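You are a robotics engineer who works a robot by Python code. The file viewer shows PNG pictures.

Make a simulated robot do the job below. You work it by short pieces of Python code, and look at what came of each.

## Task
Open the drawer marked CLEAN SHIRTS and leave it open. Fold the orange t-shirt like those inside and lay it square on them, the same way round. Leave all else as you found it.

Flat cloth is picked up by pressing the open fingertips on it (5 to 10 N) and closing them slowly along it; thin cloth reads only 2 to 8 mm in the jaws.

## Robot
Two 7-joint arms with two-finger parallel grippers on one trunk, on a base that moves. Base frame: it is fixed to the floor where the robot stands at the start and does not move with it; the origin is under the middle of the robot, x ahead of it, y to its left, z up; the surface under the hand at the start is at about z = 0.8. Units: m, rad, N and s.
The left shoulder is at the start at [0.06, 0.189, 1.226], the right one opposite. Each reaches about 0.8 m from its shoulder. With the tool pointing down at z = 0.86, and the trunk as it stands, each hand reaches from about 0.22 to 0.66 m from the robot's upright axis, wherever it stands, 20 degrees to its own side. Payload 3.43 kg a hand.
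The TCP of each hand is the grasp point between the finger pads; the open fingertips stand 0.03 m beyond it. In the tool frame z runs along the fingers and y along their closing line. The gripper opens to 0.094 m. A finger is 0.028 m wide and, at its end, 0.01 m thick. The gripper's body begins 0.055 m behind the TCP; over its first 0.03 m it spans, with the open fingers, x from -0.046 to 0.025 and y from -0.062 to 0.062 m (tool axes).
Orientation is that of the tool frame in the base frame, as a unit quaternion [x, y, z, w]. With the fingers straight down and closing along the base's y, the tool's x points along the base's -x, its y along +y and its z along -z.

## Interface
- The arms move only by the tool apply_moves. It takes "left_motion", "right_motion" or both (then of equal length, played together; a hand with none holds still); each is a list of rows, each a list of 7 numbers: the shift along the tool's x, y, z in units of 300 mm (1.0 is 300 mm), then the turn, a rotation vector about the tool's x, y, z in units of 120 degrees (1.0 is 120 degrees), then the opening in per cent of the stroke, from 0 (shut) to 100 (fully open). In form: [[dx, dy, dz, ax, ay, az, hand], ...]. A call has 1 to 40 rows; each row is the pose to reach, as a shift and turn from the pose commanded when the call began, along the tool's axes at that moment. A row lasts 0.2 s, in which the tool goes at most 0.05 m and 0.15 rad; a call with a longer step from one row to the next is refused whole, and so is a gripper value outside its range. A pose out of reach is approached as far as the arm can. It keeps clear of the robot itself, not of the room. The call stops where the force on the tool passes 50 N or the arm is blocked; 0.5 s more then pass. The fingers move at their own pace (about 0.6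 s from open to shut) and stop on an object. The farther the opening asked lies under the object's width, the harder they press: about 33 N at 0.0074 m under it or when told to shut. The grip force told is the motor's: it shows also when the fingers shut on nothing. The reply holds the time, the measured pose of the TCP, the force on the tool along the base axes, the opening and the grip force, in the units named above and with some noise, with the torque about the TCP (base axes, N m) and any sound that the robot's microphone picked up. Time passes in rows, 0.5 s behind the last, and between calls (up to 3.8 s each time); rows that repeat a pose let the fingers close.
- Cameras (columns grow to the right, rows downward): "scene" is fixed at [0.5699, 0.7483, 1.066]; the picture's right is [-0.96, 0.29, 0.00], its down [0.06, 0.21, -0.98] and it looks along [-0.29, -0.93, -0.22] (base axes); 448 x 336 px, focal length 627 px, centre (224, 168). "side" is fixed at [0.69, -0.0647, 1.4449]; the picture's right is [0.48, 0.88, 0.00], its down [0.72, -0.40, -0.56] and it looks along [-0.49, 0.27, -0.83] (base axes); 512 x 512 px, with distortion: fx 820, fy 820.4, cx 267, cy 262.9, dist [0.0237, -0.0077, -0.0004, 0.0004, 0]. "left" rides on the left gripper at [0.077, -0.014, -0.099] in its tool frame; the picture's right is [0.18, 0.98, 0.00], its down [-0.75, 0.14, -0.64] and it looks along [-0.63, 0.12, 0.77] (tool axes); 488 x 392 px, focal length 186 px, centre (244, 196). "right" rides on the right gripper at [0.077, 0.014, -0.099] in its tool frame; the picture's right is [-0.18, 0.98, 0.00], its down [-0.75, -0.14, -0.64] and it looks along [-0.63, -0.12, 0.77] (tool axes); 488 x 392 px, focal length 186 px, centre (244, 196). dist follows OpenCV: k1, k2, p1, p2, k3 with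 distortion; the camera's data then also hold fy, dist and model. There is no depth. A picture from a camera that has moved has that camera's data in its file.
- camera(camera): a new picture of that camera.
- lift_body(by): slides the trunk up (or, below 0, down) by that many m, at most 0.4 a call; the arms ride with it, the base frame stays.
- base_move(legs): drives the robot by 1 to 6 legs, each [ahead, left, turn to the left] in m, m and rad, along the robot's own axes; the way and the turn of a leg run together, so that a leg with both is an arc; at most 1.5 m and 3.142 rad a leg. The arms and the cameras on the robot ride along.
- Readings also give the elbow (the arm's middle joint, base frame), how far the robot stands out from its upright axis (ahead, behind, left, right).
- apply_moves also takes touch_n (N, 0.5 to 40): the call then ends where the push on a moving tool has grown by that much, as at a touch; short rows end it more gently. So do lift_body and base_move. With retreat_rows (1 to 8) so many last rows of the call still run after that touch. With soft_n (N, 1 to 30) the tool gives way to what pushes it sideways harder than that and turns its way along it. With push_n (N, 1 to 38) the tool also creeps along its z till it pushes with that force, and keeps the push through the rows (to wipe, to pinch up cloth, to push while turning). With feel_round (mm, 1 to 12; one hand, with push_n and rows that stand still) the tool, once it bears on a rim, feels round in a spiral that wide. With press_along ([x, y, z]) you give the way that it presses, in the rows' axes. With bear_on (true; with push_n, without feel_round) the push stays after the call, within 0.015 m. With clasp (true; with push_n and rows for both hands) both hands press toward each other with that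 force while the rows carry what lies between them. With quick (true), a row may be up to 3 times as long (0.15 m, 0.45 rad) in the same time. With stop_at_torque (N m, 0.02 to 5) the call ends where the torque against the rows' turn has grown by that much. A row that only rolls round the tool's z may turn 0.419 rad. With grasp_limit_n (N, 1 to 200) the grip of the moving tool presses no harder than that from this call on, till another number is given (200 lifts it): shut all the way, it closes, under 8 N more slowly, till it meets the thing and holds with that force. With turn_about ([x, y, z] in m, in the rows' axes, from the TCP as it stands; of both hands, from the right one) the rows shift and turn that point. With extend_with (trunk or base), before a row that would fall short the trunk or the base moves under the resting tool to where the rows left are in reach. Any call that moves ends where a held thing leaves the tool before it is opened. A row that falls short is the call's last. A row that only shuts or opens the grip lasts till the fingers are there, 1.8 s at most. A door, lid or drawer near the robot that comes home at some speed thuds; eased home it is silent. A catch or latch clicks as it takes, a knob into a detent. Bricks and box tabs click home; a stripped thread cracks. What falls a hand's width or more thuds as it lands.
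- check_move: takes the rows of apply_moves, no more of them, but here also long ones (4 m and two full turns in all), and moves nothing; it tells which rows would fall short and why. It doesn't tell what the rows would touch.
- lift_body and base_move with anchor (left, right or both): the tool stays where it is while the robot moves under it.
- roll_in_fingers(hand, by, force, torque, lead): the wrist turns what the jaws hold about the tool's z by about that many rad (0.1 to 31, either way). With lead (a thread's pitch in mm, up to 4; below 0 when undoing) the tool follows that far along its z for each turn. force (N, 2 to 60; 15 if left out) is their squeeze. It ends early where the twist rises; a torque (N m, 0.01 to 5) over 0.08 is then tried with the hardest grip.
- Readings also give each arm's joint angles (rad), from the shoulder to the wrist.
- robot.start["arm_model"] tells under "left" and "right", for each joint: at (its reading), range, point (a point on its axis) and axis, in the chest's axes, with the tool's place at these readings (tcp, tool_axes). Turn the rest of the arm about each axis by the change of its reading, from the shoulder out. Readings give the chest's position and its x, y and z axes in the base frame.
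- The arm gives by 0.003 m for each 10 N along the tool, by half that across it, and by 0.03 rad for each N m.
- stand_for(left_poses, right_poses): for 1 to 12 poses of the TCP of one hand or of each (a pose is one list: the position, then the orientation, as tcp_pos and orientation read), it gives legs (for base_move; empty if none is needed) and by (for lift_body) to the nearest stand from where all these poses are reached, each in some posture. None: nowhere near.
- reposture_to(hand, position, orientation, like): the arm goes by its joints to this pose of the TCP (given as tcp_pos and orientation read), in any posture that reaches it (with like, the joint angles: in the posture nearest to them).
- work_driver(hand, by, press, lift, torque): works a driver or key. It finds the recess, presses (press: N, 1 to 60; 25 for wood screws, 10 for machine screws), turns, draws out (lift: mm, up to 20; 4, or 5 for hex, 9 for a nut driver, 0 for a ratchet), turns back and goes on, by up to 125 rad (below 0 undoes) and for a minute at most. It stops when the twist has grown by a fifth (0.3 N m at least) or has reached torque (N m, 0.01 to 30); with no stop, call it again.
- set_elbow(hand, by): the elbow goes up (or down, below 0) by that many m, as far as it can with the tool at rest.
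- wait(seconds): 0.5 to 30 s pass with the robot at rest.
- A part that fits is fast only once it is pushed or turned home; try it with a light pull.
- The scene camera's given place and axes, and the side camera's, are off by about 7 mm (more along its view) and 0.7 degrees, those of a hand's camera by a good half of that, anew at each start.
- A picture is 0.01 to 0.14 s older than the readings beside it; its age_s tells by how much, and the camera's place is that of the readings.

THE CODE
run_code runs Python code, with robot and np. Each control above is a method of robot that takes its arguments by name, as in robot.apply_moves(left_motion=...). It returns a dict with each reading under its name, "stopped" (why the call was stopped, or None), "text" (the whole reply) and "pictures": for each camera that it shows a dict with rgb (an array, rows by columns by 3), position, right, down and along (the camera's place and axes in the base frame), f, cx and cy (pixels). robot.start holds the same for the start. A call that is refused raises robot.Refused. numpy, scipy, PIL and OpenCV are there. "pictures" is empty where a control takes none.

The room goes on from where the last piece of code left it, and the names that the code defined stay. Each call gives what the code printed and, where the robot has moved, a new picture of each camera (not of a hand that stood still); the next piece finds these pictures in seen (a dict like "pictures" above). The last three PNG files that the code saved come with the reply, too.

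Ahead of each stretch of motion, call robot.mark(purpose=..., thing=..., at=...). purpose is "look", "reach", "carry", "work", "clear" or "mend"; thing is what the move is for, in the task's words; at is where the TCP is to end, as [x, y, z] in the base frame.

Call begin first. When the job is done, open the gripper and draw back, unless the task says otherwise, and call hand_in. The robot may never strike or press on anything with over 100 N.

Request:
begin()

```text
The code runs in /workdir/runs/start0.
clock: 0.0
left_tcp_pos: [0.3509, 0.3254, 0.9377]
left_orientation: [0.0, 1.0, 0.0, 0.003]
left_ft_force: [0.0, 0.0, 0.0]
left_wrist_torque: [0.0, 0.0, 0.0]
left_grip_width: 0.094
left_grip_force: 0.0
left_joint angles: [0.438, 0.377, 0.829, 1.691, 0.01, 0.237, -0.449]
left_elbow: [0.2582, 0.2819, 1.3979]
right_tcp_pos: [0.3481, -0.0284, 1.0247]
right_orientation: [0.0, 1.0, -0.001, -0.001]
right_ft_force: [0.0, 0.0, 0.0]
right_wrist_torque: [0.0, 0.0, 0.0]
right_grip_width: 0.094
right_grip_force: 0.1
right_joint angles: [-0.508, 0.358, 0.405, 1.976, 0.0, 0.405, 0.508]
right_elbow: [0.2261, -0.0958, 1.4663]
trunk travel left (down, up): [-0.798, 0.192]
robot x, y, heading: [0.0035, -0.0007, -0.003]
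stands out: [0.4, 0.23, 0.39, 0.28]
chest position: [0.0017, 0.0011, 1.2256]
chest axes: [[1.0, 0.0, -0.0013], [0.0, 1.0, -0.0009], [0.0013, 0.0009, 1.0]]
at 0 s; pictures: scene, right, left, side
```

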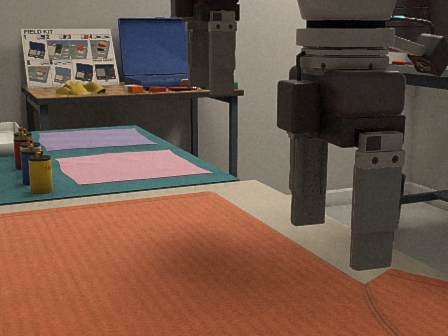

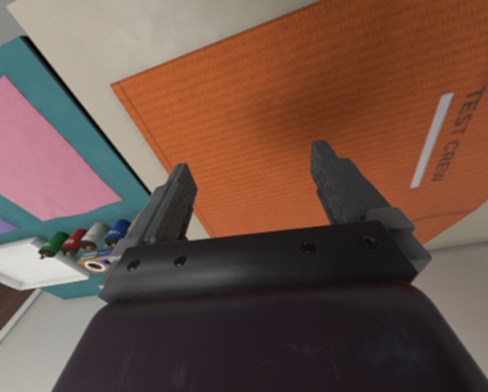

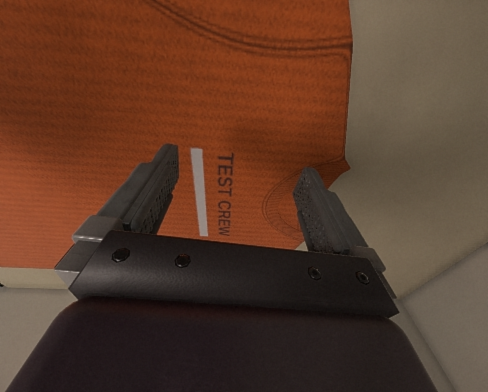

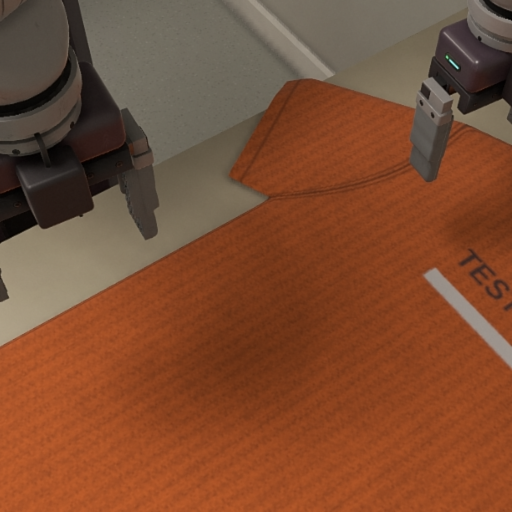

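```python
import numpy as np, cv2, json
from PIL import Image
s=robot.start
print(s.keys())
for k,v in s.items():
    if k not in('pictures','text'): print(k,v)
for k,p in s['pictures'].items():
    print(k,{a:(b if a!='rgb' else b.shape) for a,b in p.items()})
def save(p,name,sc=2):
    im=Image.fromarray(p['rgb']); im=im.resize((im.width*sc,im.height*sc),Image.LANCZOS); im.save(name)
save(s['pictures']['scene'],'a.png',3);save(s['pictures']['right'],'b.png',3);save(s['pictures']['left'],'c.png',3)
print([m for m in dir(robot) if not m.startswith('_')])
```

```text
dict_keys(['stopped', 'text', 'clock', 'left_tcp_pos', 'left_orientation', 'left_ft_force', 'left_wrist_torque', 'left_grip_width', 'left_grip_force', 'left_joint angles', 'left_elbow', 'right_tcp_pos', 'right_orientation', 'right_ft_force', 'right_wrist_torque', 'right_grip_width', 'right_grip_force', 'right_joint angles', 'right_elbow', 'trunk travel left (down, up)', 'robot x, y, heading', 'stands out', 'chest position', 'chest axes', 'pictures', 'arm_model'])
stopped None
clock 0.0
left_tcp_pos [0.3509, 0.3254, 0.9377]
left_orientation [0.0, 1.0, 0.0, 0.003]
left_ft_force [0.0, 0.0, 0.0]
left_wrist_torque [0.0, 0.0, 0.0]
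left_grip_width 0.094
left_grip_force 0.0
left_joint angles [0.438, 0.377, 0.829, 1.691, 0.01, 0.237, -0.449]
left_elbow [0.2582, 0.2819, 1.3979]
right_tcp_pos [0.3481, -0.0284, 1.0247]
right_orientation [0.0, 1.0, -0.001, -0.001]
right_ft_force [0.0, 0.0, 0.0]
right_wrist_torque [0.0, 0.0, 0.0]
right_grip_width 0.094
right_grip_force 0.1
right_joint angles [-0.508, 0.358, 0.405, 1.976, 0.0, 0.405, 0.508]
right_elbow [0.2261, -0.0958, 1.4663]
trunk travel left (down, up) [-0.798, 0.192]
robot x, y, heading [0.0035, -0.0007, -0.003]
stands out [0.4, 0.23, 0.39, 0.28]
chest position [0.0017, 0.0011, 1.2256]
chest axes [[1.0, 0.0, -0.0013], [0.0, 1.0, -0.0009], [0.0013, 0.0009, 1.0]]
arm_model {'left': {'at': [0.43895, 0.37682, 0.82851, 1.69157, 0.01065, 0.23684, -0.4489], 'range': [[-2.25147, 2.25147], [-0.31416, 2.70526], [-0.45379, 1.65806], [0.03491, 2.56563], [-2.86234, 2.86234], [-2.00713, 0.95993], [-3.00197, 3.00197]], 'point': [[0.0585, 0.1878, -0.0993], [0.0584, 0.1877, 0.0007], [0.111, 0.2124, 0.1484], [0.2564, 0.2806, 0.173], [0.306, 0.3039, 0.0975], [0.3465, 0.323, -0.0809], [0.3472, 0.3231, -0.1509]], 'axis': [[-0.0013, -0.0009, 1.0], [-0.425, 0.9052, 0.0003], [-0.425, 0.9052, 0.0003], [-0.425, 0.9052, 0.0003], [-0.2205, -0.1038, 0.9698], [-0.4342, 0.9008, -0.0023], [-0.0095, -0.002, 1.0]], 'slides': [False, False, False, False, False, False, False], 'tcp': [0.3485, 0.3234, -0.2859], 'tool_axes': [[-1.0, -0.0003, -0.0095], [-0.0003, 1.0, 0.002], [0.0095, 0.002, -1.0]]}, 'right': {'at': [-0.50772, 0.35727, 0.40422, 1.97641, 0.0, 0.40492, 0.50841], 'range': [[-2.25147, 2.25147], [-0.31416, 2.70526], [-0.45379, 1.65806], [0.03491, 2.56563], [-2.86234, 2.86234], [-2.00713, 0.95993], [-3.00197, 3.00197]], 'point': [[0.0585, -0.1899, -0.0997], [0.0584, -0.19, 0.0003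], [0.1067, -0.1631, 0.1491], [0.2242, -0.0978, 0.2404], [0.2819, -0.0657, 0.1745], [0.3453, -0.0304, 0.0055], [0.3453, -0.0303, -0.0645]], 'axis': [[0.0013, 0.0009, -1.0], [-0.4862, 0.8739, 0.0002], [-0.4862, 0.8739, 0.0002], [-0.4862, 0.8739, 0.0002], [0.3447, 0.1919, -0.9189], [-0.4861, 0.8739, 0.0002], [0.0005, 0.0005, -1.0]], 'slides': [False, False, False, False, False, False, False], 'tcp': [0.3454, -0.0303, -0.1995], 'tool_axes': [[-1.0, 0.0008, -0.0005], [0.0008, 1.0, 0.0005], [0.0005, 0.0005, -1.0]]}}
scene {'position': array([0.5699, 0.7483, 1.066 ]), 'right': array([-0.9556,  0.2948,  0.    ]), 'down': array([ 0.0642,  0.2081, -0.976 ]), 'along': array([-0.2877, -0.9326, -0.2178]), 'f': 627.0, 'cx': 224.0, 'cy': 168.0, 'age_s': 0.037, 'rgb': (336, 448, 3)}
right {'position': array([ 0.2713, -0.0136,  1.1248]), 'right': array([ 0.1845,  0.9829, -0.0023]), 'down': array([ 0.7544, -0.1401,  0.6413]), 'along': array([ 0.63  , -0.12  , -0.7673]), 'f': 185.8, 'cx': 244.0, 'cy': 196.0, 'age_s': 0.037, 'rgb': (392, 488, 3)}
left {'position': array([0.2731, 0.3109, 1.0361]), 'right': array([-0.1847,  0.9827, -0.0018]), 'down': array([0.7486, 0.1419, 0.6477]), 'along': array([ 0.6368,  0.1183, -0.7619]), 'f': 185.8, 'cx': 244.0, 'cy': 196.0, 'age_s': 0.048, 'rgb': (392, 488, 3)}
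side {'position': array([ 0.69  , -0.0647,  1.4449]), 'right': array([0.4833, 0.8755, 0.    ]), 'down': array([ 0.7235, -0.3994, -0.563 ]), 'along': array([-0.4929,  0.2721, -0.8265]), 'f': 820.0, 'cx': 267.0, 'cy': 262.9, 'fy': 820.4, 'dist': array([ 0.0237, -0.0077, -0.0004,  0.0004,  0.    ]), 'model': 'radial', 'age_s': 0.03, 'rgb': (512, 512, 3)}
['Refused', 'start']
at 0 s; pictures: a.png, b.png, c.png
```

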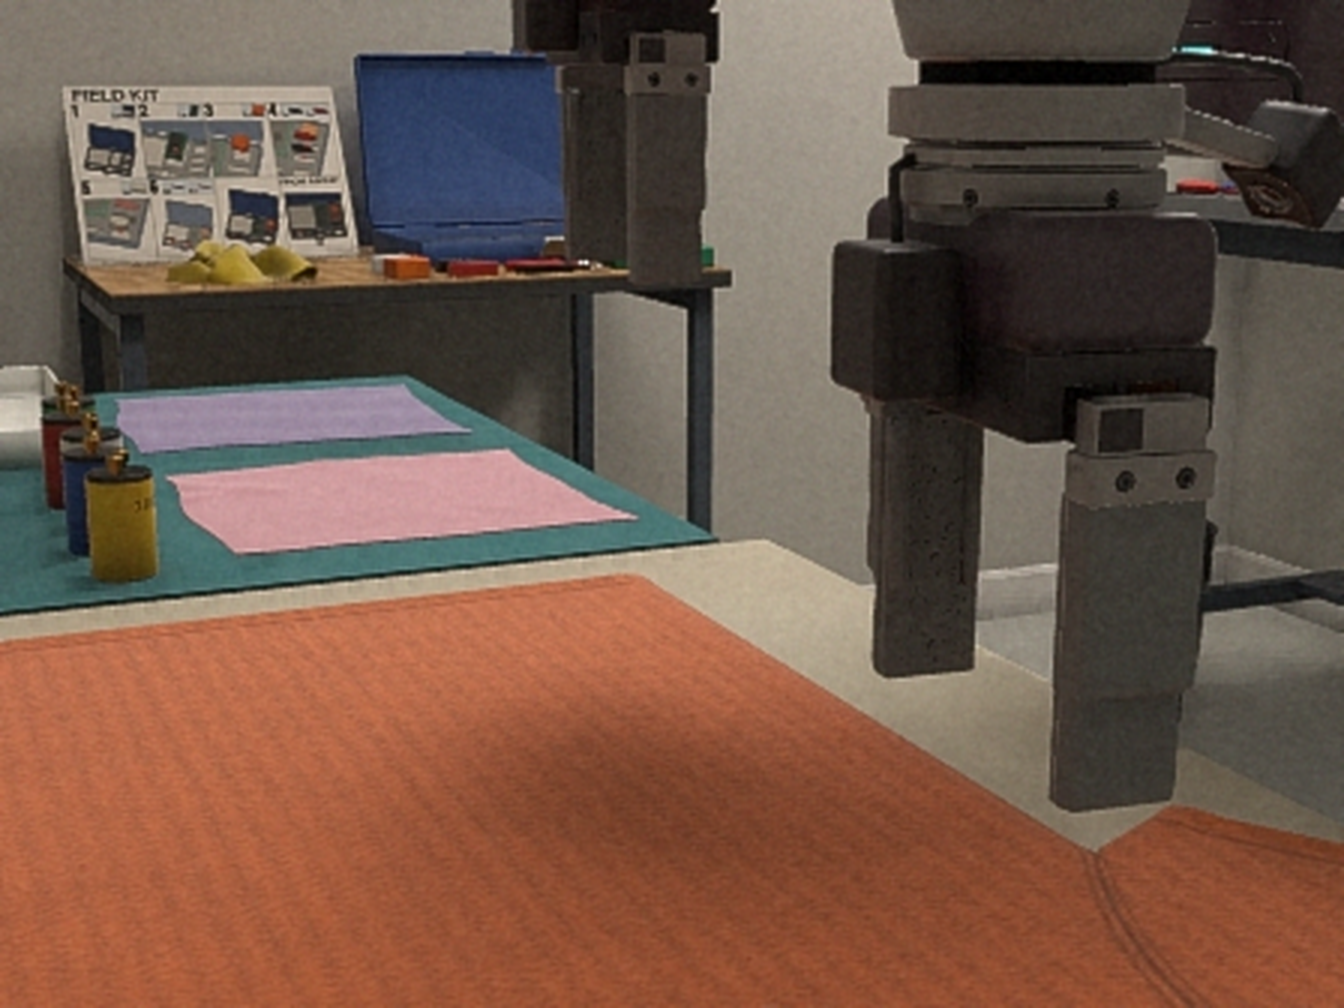

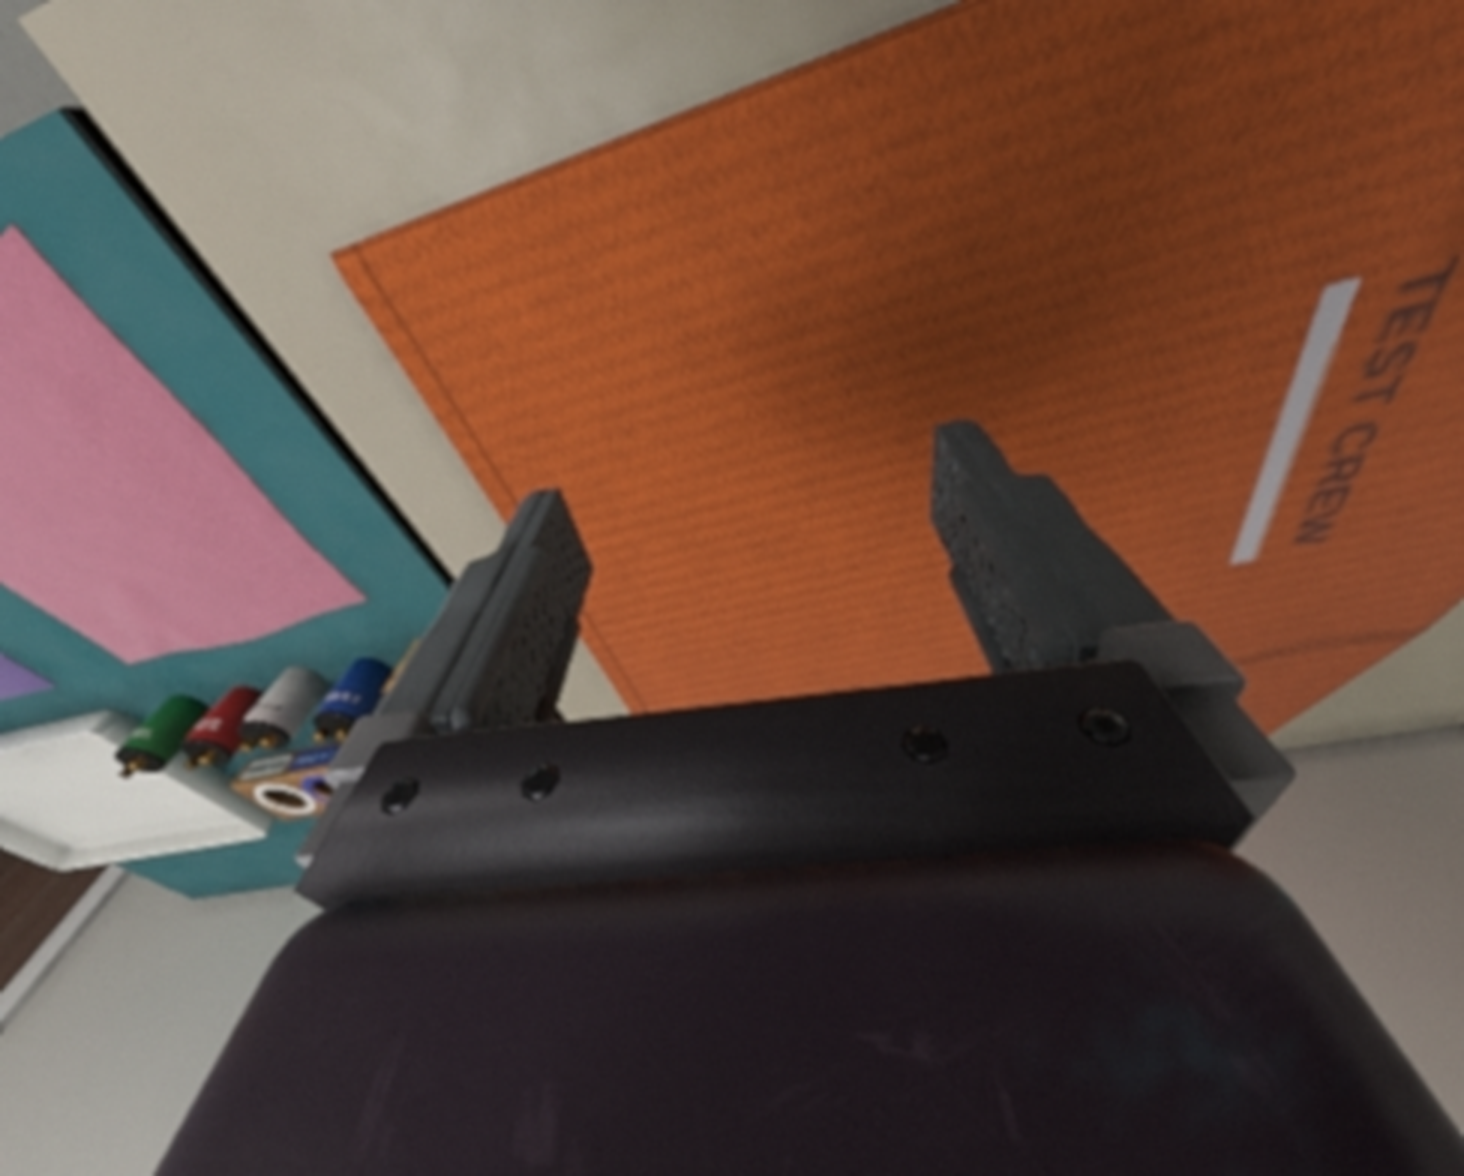

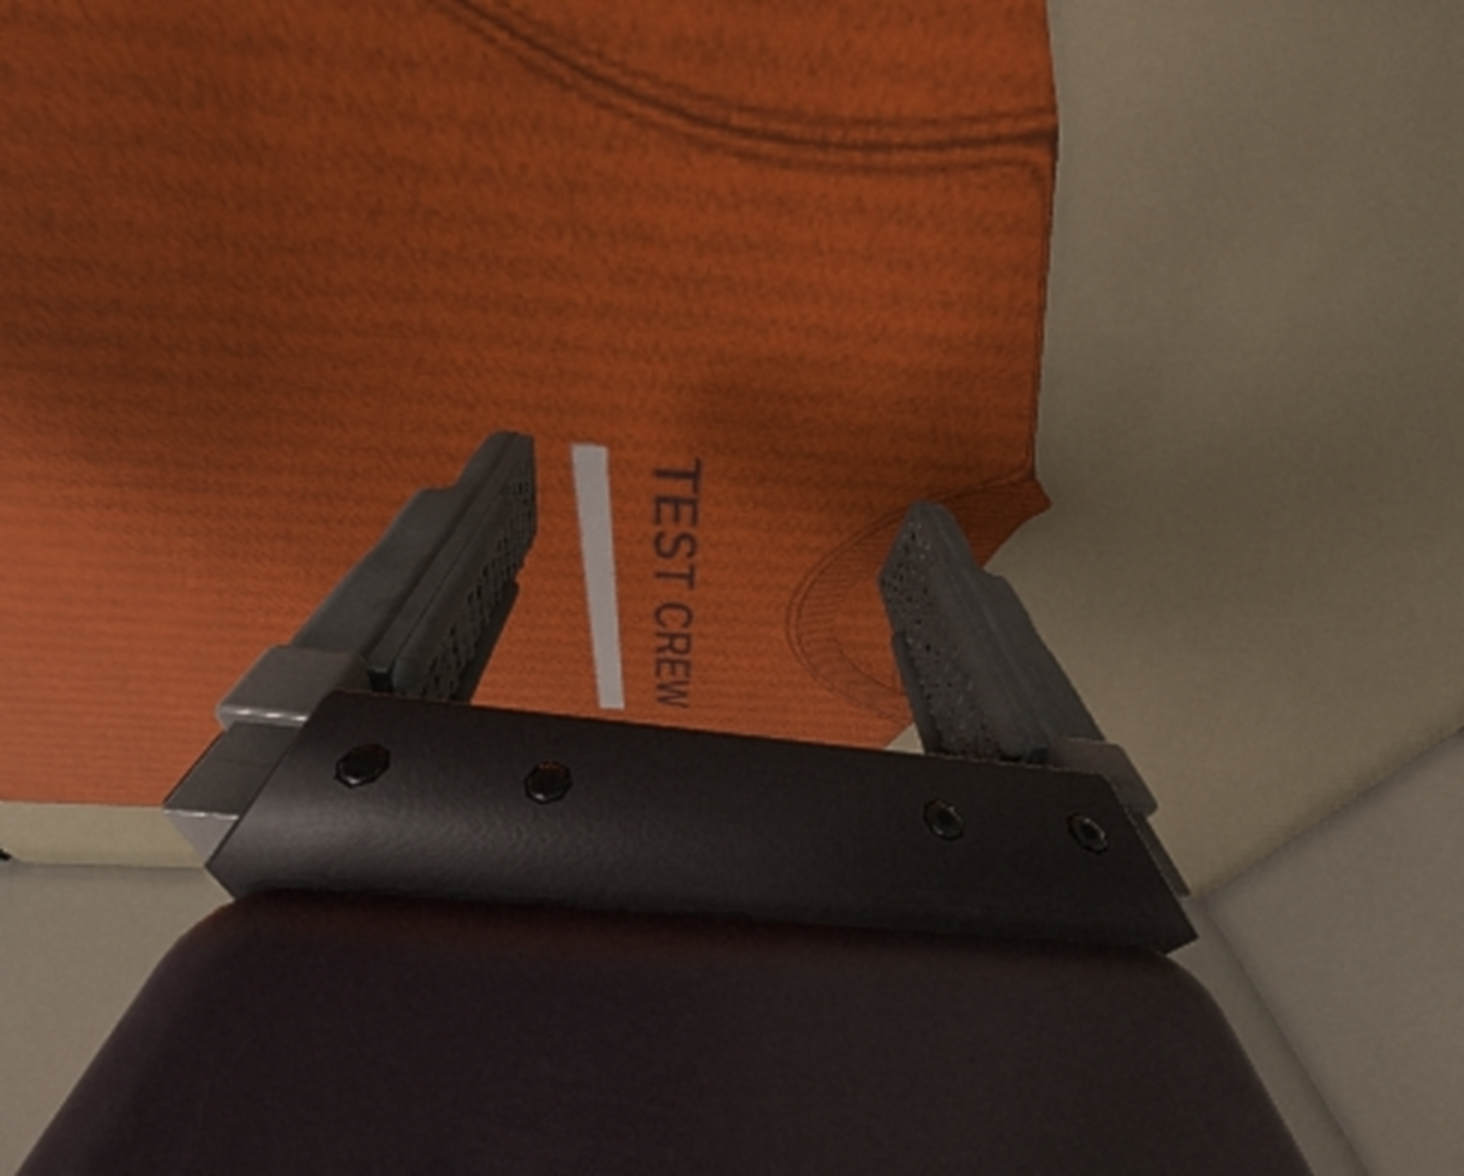

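```python
from scipy.spatial.transform import Rotation as R
def proj(p,P):
    P=np.asarray(P,float); d=P-p['position']
    x=d@p['right']; y=d@p['down']; z=d@p['along']
    zz=np.where(z>1e-4,z,np.nan)
    a=x/zz;b=y/zz
    if 'dist' in p and p['dist'] is not None:
        k1,k2,p1,p2,k3=p['dist']; r2=a*a+b*b; c=1+k1*r2+k2*r2**2+k3*r2**3
        c=np.where(r2<1.0,c,np.nan)
        a,b=a*c+2*p1*a*b+p2*(r2+2*a*a), b*c+p1*(r2+2*b*b)+2*p2*a*b
    return np.stack([p['cx']+p['f']*a,p['cy']+p.get('fy',p['f'])*b],-1)
def ray(p,u,v):
    a=(u-p['cx'])/p['f'];b=(v-p['cy'])/p.get('fy',p['f'])
    if 'dist' in p and p['dist'] is not None:
        K=np.array([[p['f'],0,p['cx']],[0,p.get('fy',p['f']),p['cy']],[0,0,1]])
        a,b=cv2.undistortPoints(np.array([[[u,v]]],float),K,np.array(p['dist']))[0,0]
    d=a*p['right']+b*p['down']+p['along']; return d/np.linalg.norm(d)
def hit(p,u,v,val=0.8,ax=2):
    d=ray(p,u,v); t=(val-p['position'][ax])/d[ax]; return p['position']+t*d
def tri(obs):
    A=np.zeros((3,3));b=np.zeros(3)
    for p,u,v in obs:
        d=ray(p,u,v);M=np.eye(3)-np.outer(d,d);A+=M;b+=M@p['position']
    X=np.linalg.solve(A,b)
    return X,[np.round(proj(p,X)-[u,v],1) for p,u,v in obs]
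def ortho(p,xr,yr,z=0.8,res=0.002,grid=0.1):
    # picture: up=+x, left=+y
    xs=np.arange(xr[1],xr[0],-res); ys=np.arange(yr[1],yr[0],-res)
    X,Y=np.meshgrid(xs,ys,indexing='ij'); P=np.stack([X,Y,np.full_like(X,z)],-1)
    uv=np.nan_to_num(proj(p,P),nan=-10).astype(np.float32)
    im=cv2.remap(p['rgb'],uv[...,0],uv[...,1],cv2.INTER_CUBIC)
    im=np.ascontiguousarray(im)
    if grid:
        o=im.copy()
        for x in np.arange(np.ceil(xr[0]/grid)*grid,xr[1],grid):
            r=int(round((xr[1]-x)/res)); cv2.line(o,(0,r),(o.shape[1],r),(0,255,255),1); cv2.putText(im,'%.2f'%x,(2,r-2),0,0.4,(255,255,0),1);cv2.putText(o,'%.2f'%x,(2,r-2),0,0.4,(255,255,0),1)
        for y in np.arange(np.ceil(yr[0]/grid)*grid,yr[1],grid):
            c=int(round((yr[1]-y)/res)); cv2.line(o,(c,0),(c,o.shape[0]),(0,255,255),1); cv2.putText(im,'%.2f'%y,(c+2,12),0,0.4,(255,255,0),1);cv2.putText(o,'%.2f'%y,(c+2,12),0,0.4,(255,255,0),1)
        im=cv2.addWeighted(im,0.65,o,0.35,0)
    return im
P0=s['pictures']
ims=[ortho(P0[k],(0.0,1.2),(-0.6,0.9)) for k in ('scene','side','left','right')]
Image.fromarray(np.vstack([np.hstack(ims[:2]),np.hstack(ims[2:])])).save('a.png')
```

```text
at 0 s; pictures: a.png
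```

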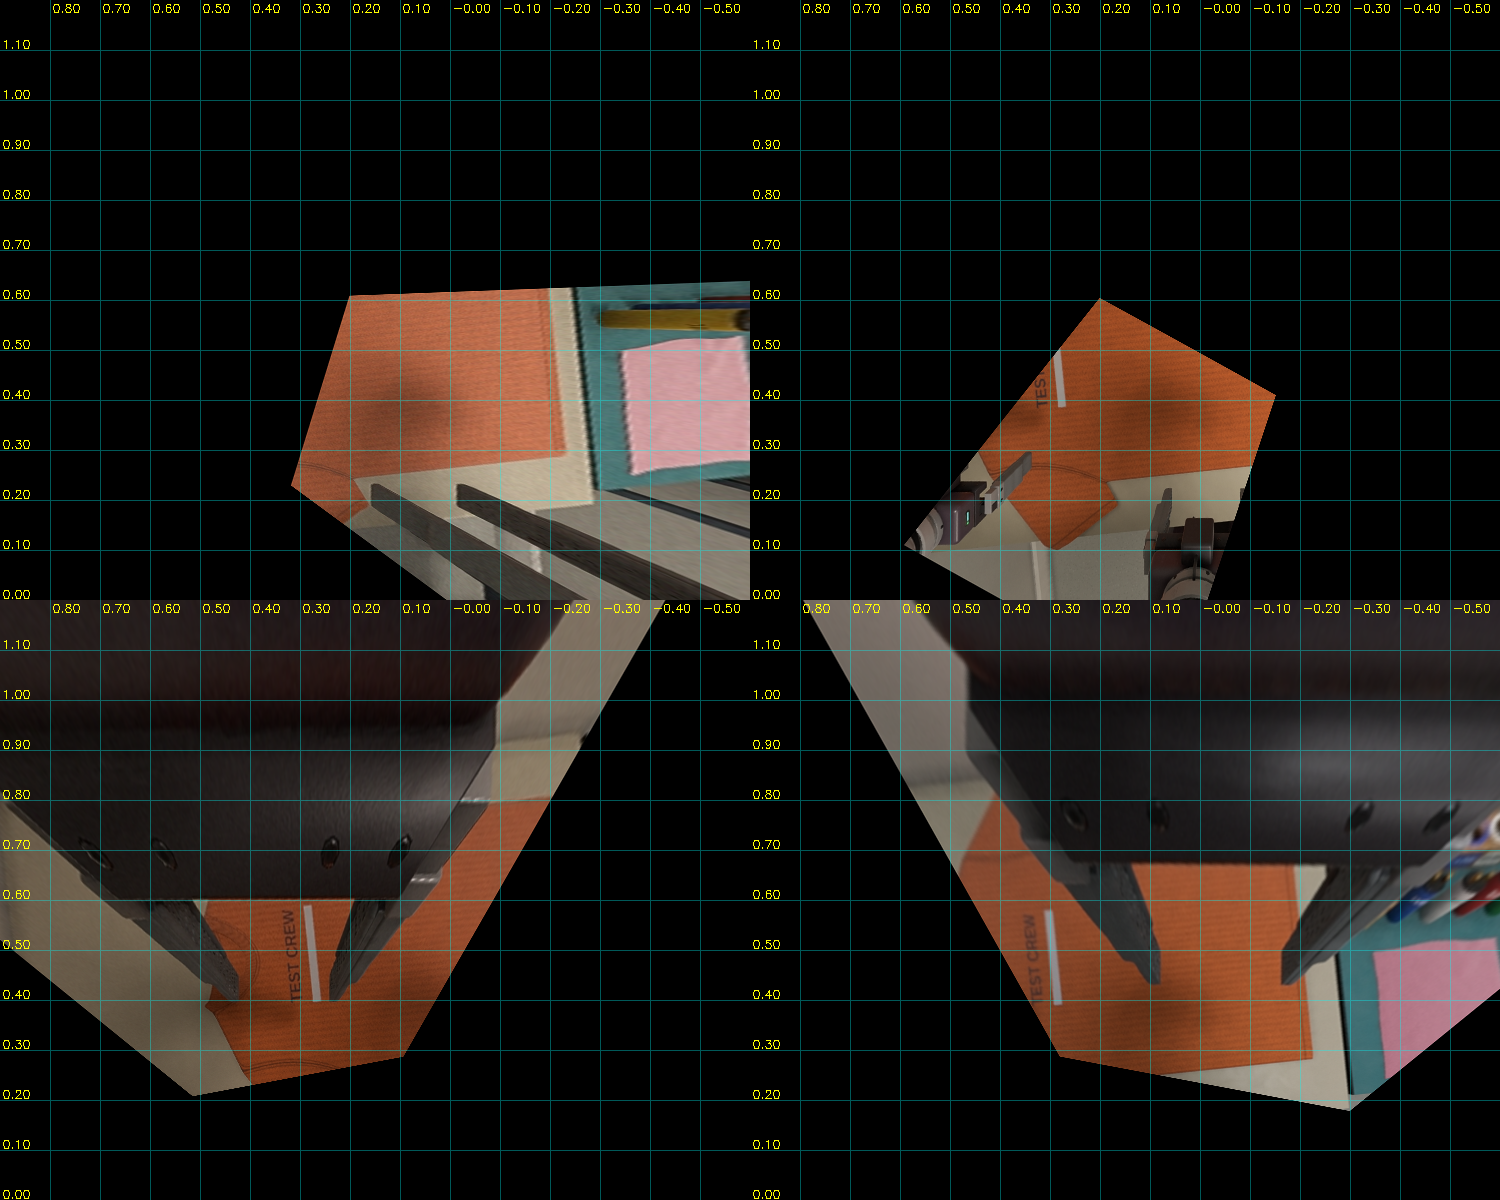

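```python
np.set_printoptions(precision=3,suppress=True)
sc,sd,L,Rr=P0['scene'],P0['side'],P0['left'],P0['right']
print('left cam corner',hit(L,1205/3,900/3),hit(L,1460/3,730/3),hit(L,100/3,865/3))
print('side baseboard',hit(sd,232,8,0),hit(sd,305,70,0))
print('side table edge',hit(sd,160,163),hit(sd,255,117),hit(sd,440,25))
print('scene floor',[hit(sc,u/3,v/3,0) for u,v in[(985,615),(1220,590),(1340,640),(1210,600),(1340,590)]])
print('right',hit(Rr,20/3,20/3),hit(Rr,65/3,108/3),hit(Rr,190/3,897/3),hit(Rr,0,1020/3,0),hit(Rr,120/3,875/3,0))
print('teal far corner',hit(sc,410/3,378/3))
for k in('scene','side'):
    ims=[robot.camera(camera=k)['pictures'][k]['rgb'].astype(float) for i in range(4)]
    m=np.mean(ims,0); m=255*(m/255)**0.7
    im=Image.fromarray(m.astype(np.uint8)); f=3 if k=='scene' else 2
    im.resize((im.width*f,im.height*f),Image.LANCZOS).save(k+'.png')
```

```text
left cam corner [0.803 0.918 0.8  ] [0.504 0.877 0.8  ] [ 0.93  -0.188  0.8  ]
side baseboard [-0.945  0.73  -0.   ] [-0.643  0.781  0.   ]
side table edge [0.142 0.111 0.8  ] [0.132 0.228 0.8  ] [0.107 0.491 0.8  ]
scene floor [array([-1.145, -2.624,  0.   ]), array([-1.718, -2.653,  0.   ]), array([-1.731, -2.257,  0.   ]), array([-1.652, -2.588,  0.   ]), array([-1.965, -2.576,  0.   ])]
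right [ 0.186 -0.296  0.8  ] [ 0.212 -0.304  0.8  ] [ 0.96  -0.928  0.8  ] [ 4.364 -6.408  0.   ] [ 2.383 -3.304  0.   ]
teal far corner [ 0.293 -0.975  0.8  ]
at 0 s; pictures: scene.png, side.png
```

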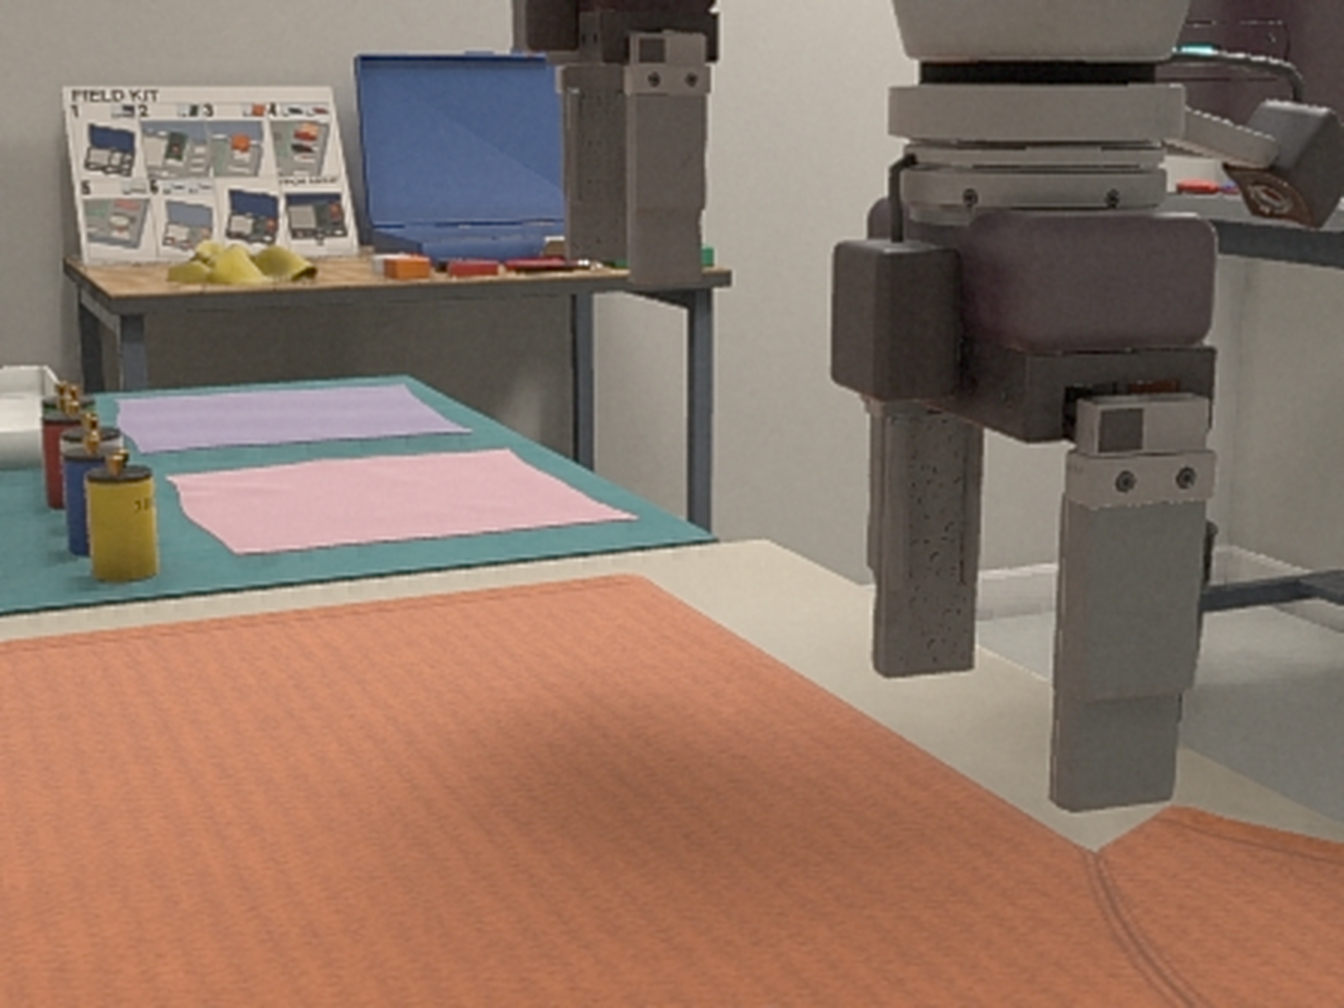

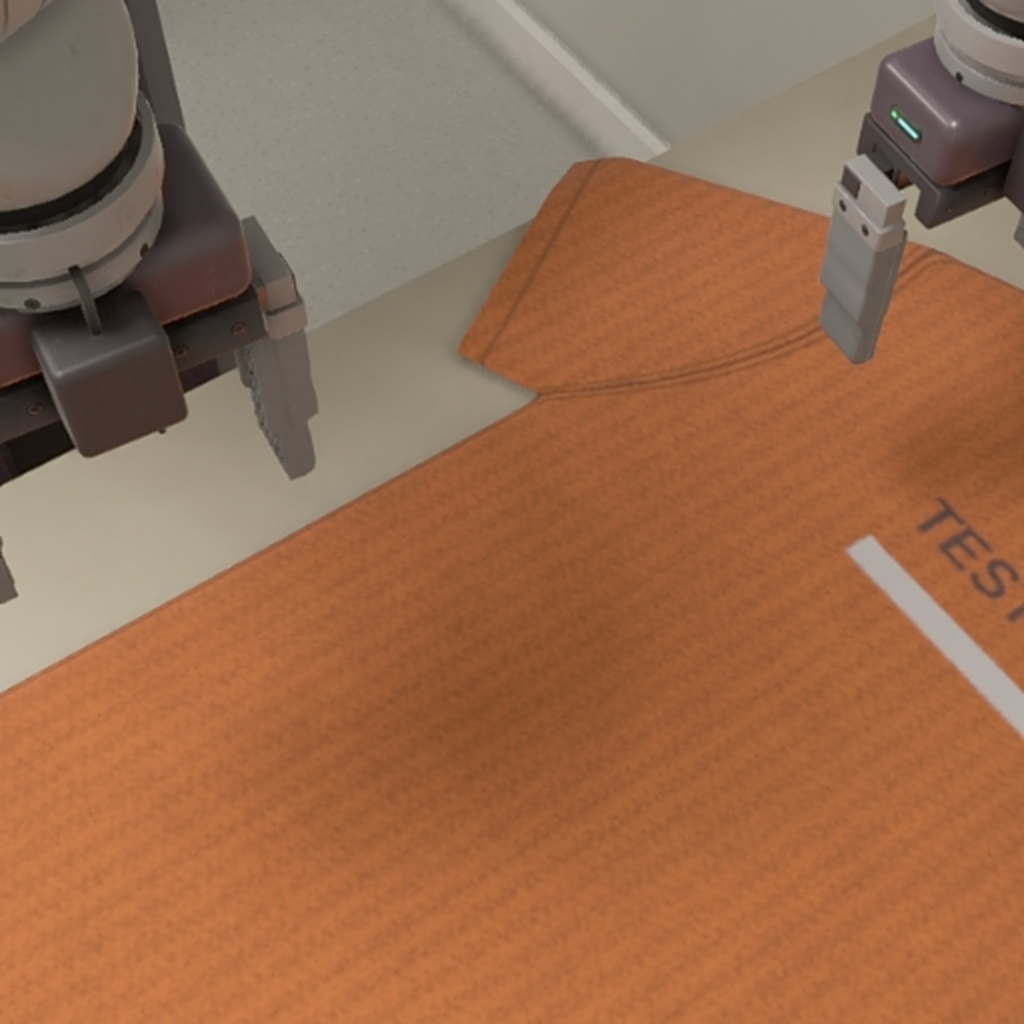

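```python
from scipy.spatial.transform import Slerp
RD=R.from_matrix([[-1,0,0],[0,1,0],[0,0,-1]])
def ori(yaw=0,pitch=0,roll=0):
    # yaw about base z, pitch: fingers swing toward the yawed +x, roll: fingers swing toward yawed +y
    return R.from_euler('z',yaw,degrees=True)*R.from_euler('y',-pitch,degrees=True)*R.from_euler('x',roll,degrees=True)*RD
ST={'r':s}
GR={'left':100,'right':100}
def upd(r,show=True):
    ST['r']={**ST['r'],**r}
    if show:
        for k in('stopped','clock'): print(k,r.get(k),end='; ')
        print()
        for h in('left','right'):
            if h+'_tcp_pos' in r: print(h,r[h+'_tcp_pos'],r[h+'_orientation'],'F',r[h+'_ft_force'],'w',r[h+'_grip_width'],'g',r[h+'_grip_force'],'q',r.get(h+'_joint angles'))
        print('base',r.get('robot x, y, heading'),'trunk',r.get('trunk travel left (down, up)'),'out',r.get('stands out'))
        known=('clock','left_','right_','trunk travel','robot x','stands out','chest ')
        for l in r['text'].split('\n'):
            if not l.startswith(known): print('  >',l)
    return r
def pose(h):
    r=ST['r']; return np.array(r[h+'_tcp_pos']),R.from_quat(r[h+'_orientation'])
def rows_of(h,poses,start=None):
    p0,r0=start or pose(h); out=[]
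    for p,r,g in poses:
        d=r0.inv().apply(np.asarray(p)-p0)/0.3; a=(r0.inv()*r).as_rotvec()/np.radians(120)
        out.append([float(x) for x in (*d,*a,g)])
    return out
def seg(a,b,n,ease=False):
    (p0,r0,g0),(p1,r1,g1)=a,b; sl=Slerp([0,1],R.concatenate([r0,r1])); o=[]
    for i in range(1,n+1):
        t=i/n
        if ease: t=0.5*t+0.5*(t*t*(3-2*t))
        o.append((np.asarray(p0)*(1-t)+np.asarray(p1)*t,sl(t),g0*(1-t)+g1*t))
    return o
def nsteps(a,b,v=0.04,w=0.12):
    return max(1,int(np.ceil(max(np.linalg.norm(np.asarray(a[0])-np.asarray(b[0]))/v,(a[1].inv()*b[1]).magnitude()/w))))
def plan(wps,v=0.04,w=0.12,ease=False):
    # wps: {hand:[(p,R,g),...]} same number of waypoints per hand
    cur={h:(*pose(h),GR[h]) for h in wps}; out={h:[] for h in wps}
    for i in range(len(next(iter(wps.values())))):
        nx={h:(np.array(wps[h][i][0],float),wps[h][i][1] or cur[h][1],cur[h][2] if wps[h][i][2] is None else wps[h][i][2]) if False else (np.array(wps[h][i][0],float),cur[h][1] if wps[h][i][1] is None else wps[h][i][1],cur[h][2] if wps[h][i][2] is None else wps[h][i][2]) for h in wps}
        n=max(nsteps(cur[h],nx[h],v,w) for h in wps)
        for h in wps: out[h]+=seg(cur[h],nx[h],n,ease)
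        cur=nx
    return out
def run(pl,show=True,**kw):
    r=robot.apply_moves(**{h+'_motion':rows_of(h,pl[h]) for h in pl},**kw)
    for h in pl: GR[h]=pl[h][-1][2]
    return upd(r,show)
def chk(pl):
    r=robot.check_move(**{h+'_motion':rows_of(h,pl[h]) for h in pl}); print(len(next(iter(pl.values()))),'rows:',r['text']); return r
pl=plan({'right':[([0.25,-0.28,1.12],ori(-110,48),100)]})
r=chk(pl)
pl=plan({'right':[([0.22,-0.33,1.12],ori(-125,48),100)]})
r=chk(pl)
print(r.keys())
```

```text
17 rows: right hand would fall short: row 17 (row 17: joint 4, 6 at its end (1 is at the shoulder); short by 0.008 m and 0.07 rad; another posture of the arm reaches the last pose; with extend_with the robot looks for a place from which the rows are in reach)
19 rows: right hand would fall short: row 19 (row 19: joint 4, 6 at its end (1 is at the shoulder); short by 0.009 m and 0.07 rad; another posture of the arm reaches the last pose; with extend_with the robot looks for a place from which the rows are in reach)
dict_keys(['stopped', 'text', 'right hand would fall short', 'pictures'])
at 0 s; pictures: scene, side
```

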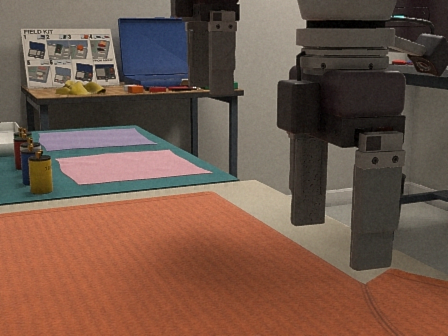

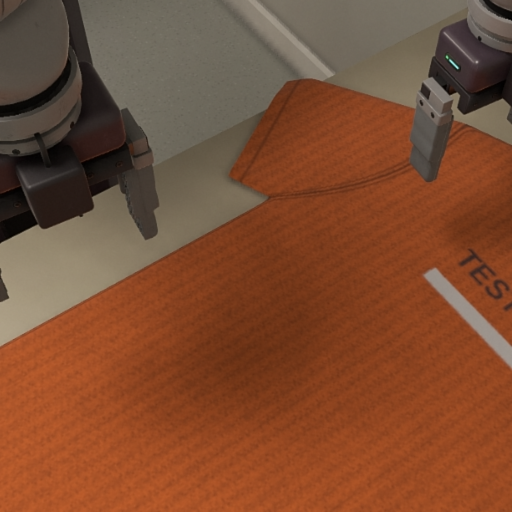

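```python
pl=plan({'right':[([0.22,-0.50,1.10],ori(-115,48),100)]})
r=chk(pl)
if 'short' not in r['text']:
    robot.mark(purpose='look',thing='drawer marked CLEAN SHIRTS',at=[0.22,-0.50,1.10])
    r=run(pl)
    def up(p,name,sc=3,rot=True,gam=0.8):
        m=(255*(p['rgb']/255.)**gam).astype(np.uint8); im=Image.fromarray(m).resize((m.shape[1]*sc,m.shape[0]*sc),Image.LANCZOS)
        (im.rotate(180) if rot else im).save(name)
    V1=robot.camera(camera='right')['pictures']['right']; up(V1,'a.png')
```

```text
18 rows: every row is in reach
stopped None; clock 4.7; 
left [0.3512, 0.324, 0.9379] [0.0, 1.0, 0.0, 0.003] F [-0.1, -0.2, 0.1] w 0.094 g 0.1 q [0.438, 0.386, 0.829, 1.686, 0.012, 0.236, -0.449]
right [0.2183, -0.5011, 1.0998] [0.772, 0.491, -0.342, 0.216] F [0.0, -0.7, -0.5] w 0.094 g 0.0 q [0.667, -0.159, 1.052, 1.738, -1.323, 0.84, 2.445]
base [0.0035, -0.0007, -0.003] trunk [-0.798, 0.192] out [0.4, 0.23, 0.39, 0.55]
  > right joints allow a turn about the tool's z of: [0.698, -5.76]
at 5 s; pictures: scene, right, side, a.png
```

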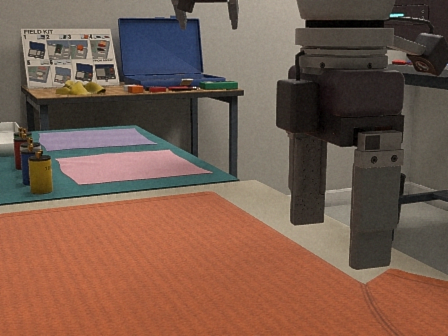

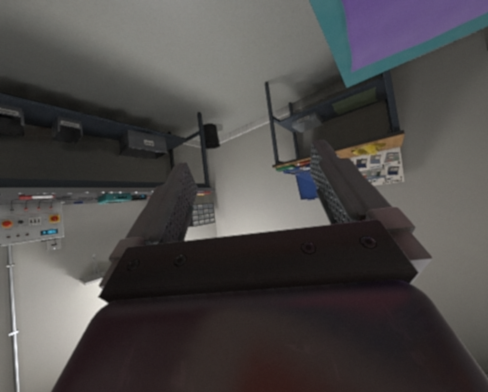

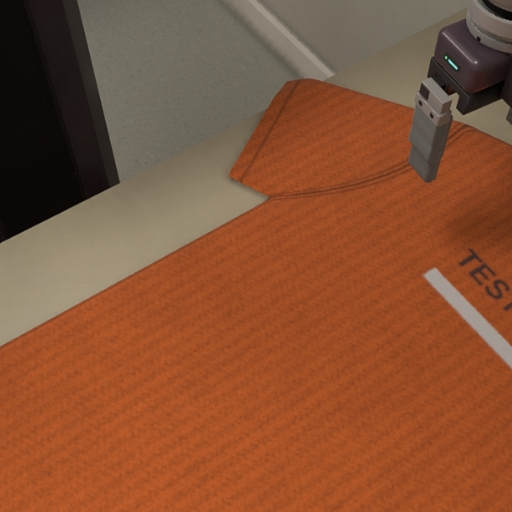

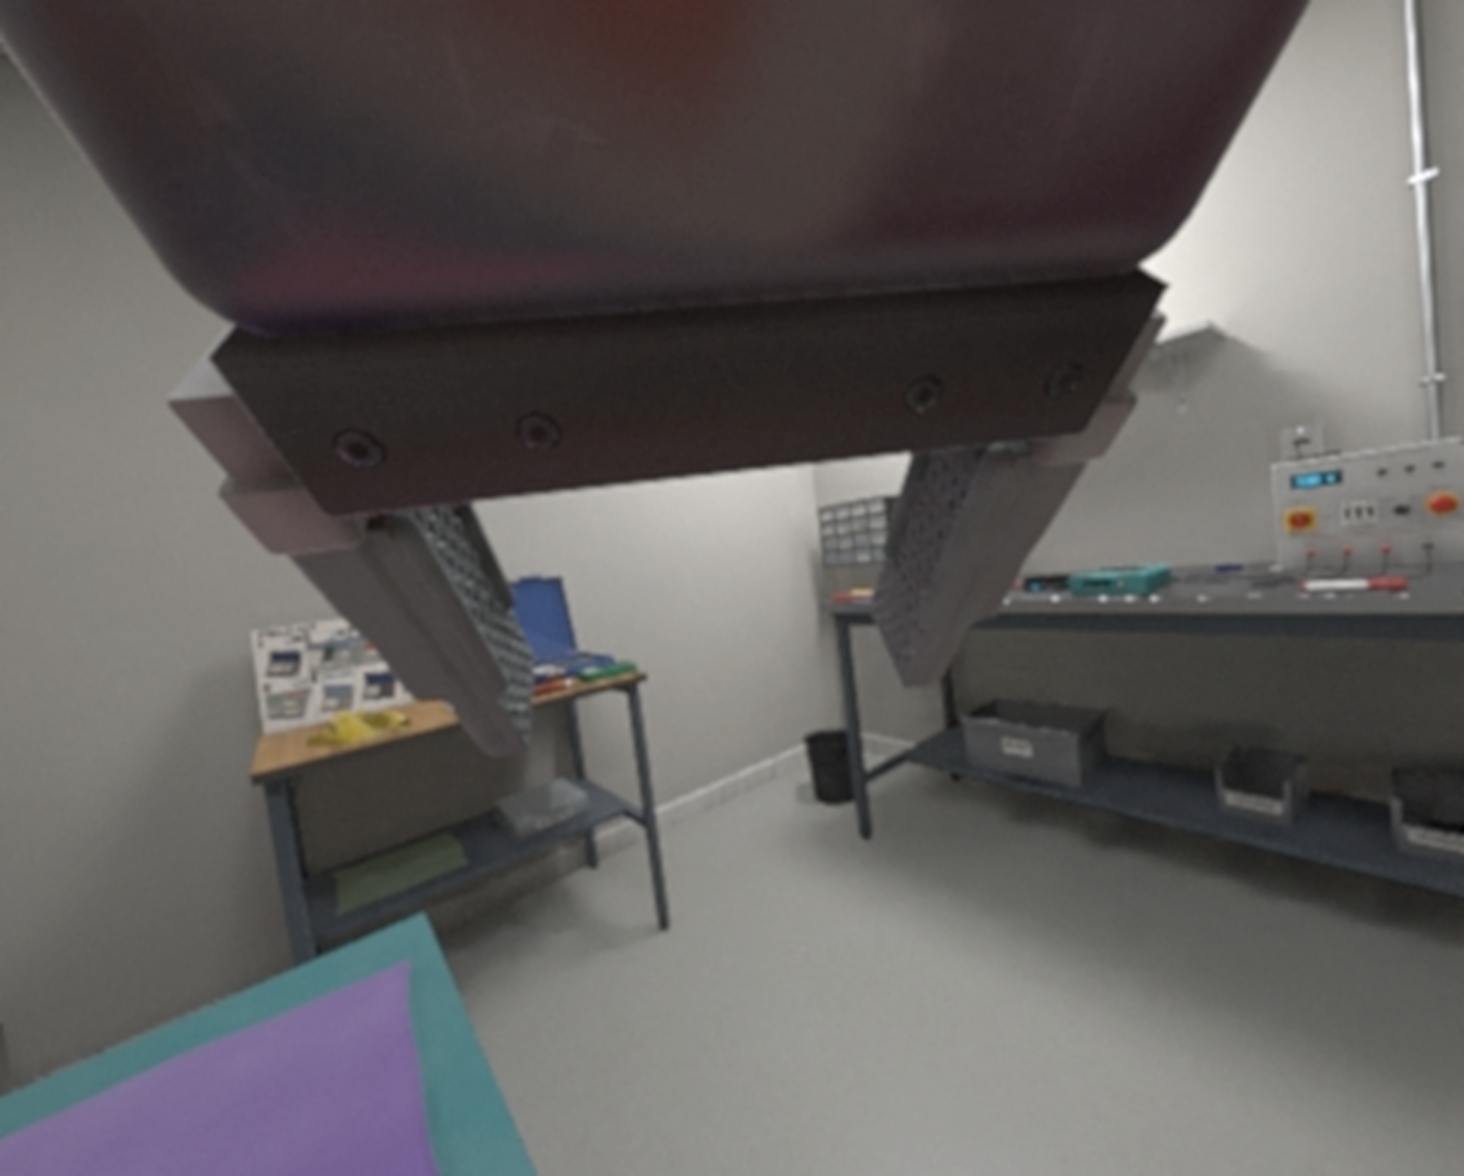

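```python
sd2=seen['side']
a=ortho(V1,(-2.2,1.2),(-2.9,1.1),z=0,res=0.006,grid=0.5); b=ortho(sd2,(-2.2,1.2),(-2.9,1.1),z=0,res=0.006,grid=0.5)
Image.fromarray(np.hstack([a,b])).save('a.png')
print(hit(V1,199.7,113.7,0),hit(V1,(1464-665)/3,(1176-928)/3,0))
```

```text
[-1.14  -1.967  0.   ] [-0.312 -2.018  0.   ]
at 5 s; pictures: a.png
```

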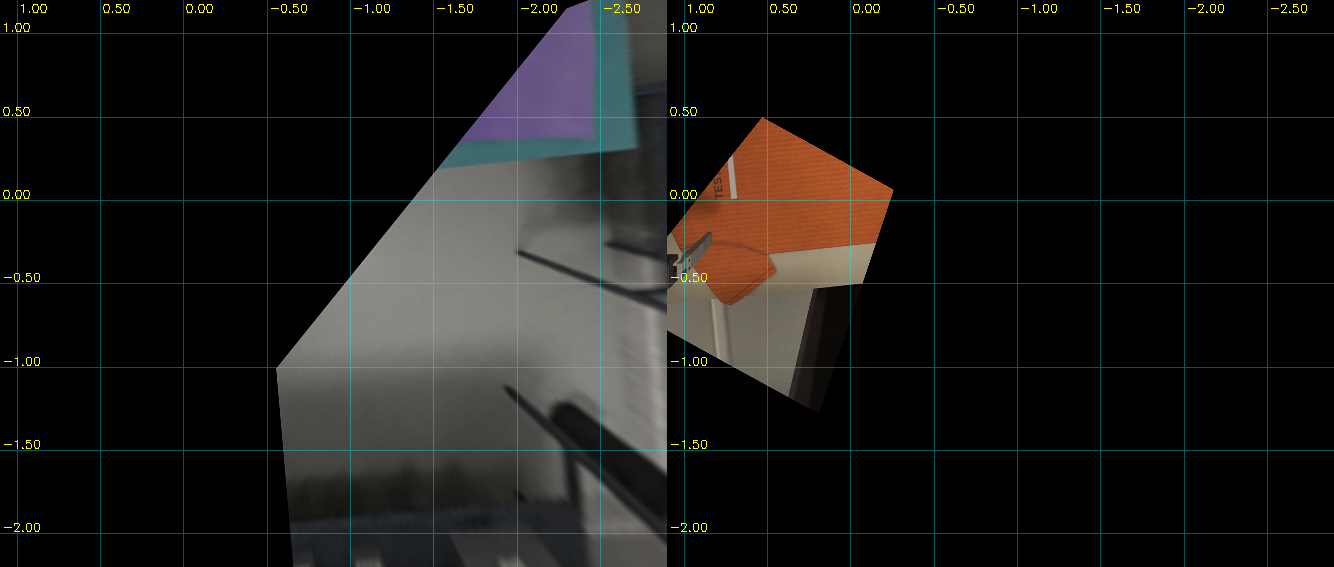

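```python
robot.mark(purpose='look',thing='drawer marked CLEAN SHIRTS',at=[-0.15,0.22,0.94])
r=upd(robot.base_move(legs=[[-0.52,-0.10,0.0]]))
V2={k:robot.camera(camera=k)['pictures'][k] for k in('left','right','side','scene')}
up(V2['left'],'a.png');up(V2['right'],'b.png')
```

```text
stopped None; clock 8.2; 
left [-0.1653, 0.2246, 0.9384] [0.001, 1.0, 0.0, 0.004] F [-0.2, -0.4, -0.1] w 0.094 g 0.0 q [0.438, 0.386, 0.829, 1.686, 0.012, 0.236, -0.45]
right [-0.2987, -0.6002, 1.1003] [0.772, 0.49, -0.342, 0.216] F [-0.5, -0.9, -0.5] w 0.094 g 0.1 q [0.667, -0.159, 1.051, 1.738, -1.321, 0.84, 2.445]
base [-0.518, -0.0995, 0.001] trunk [-0.8, 0.19] out [0.4, 0.26, 0.39, 0.55]
at 8 s; pictures: scene, right, left, side, a.png, b.png
```

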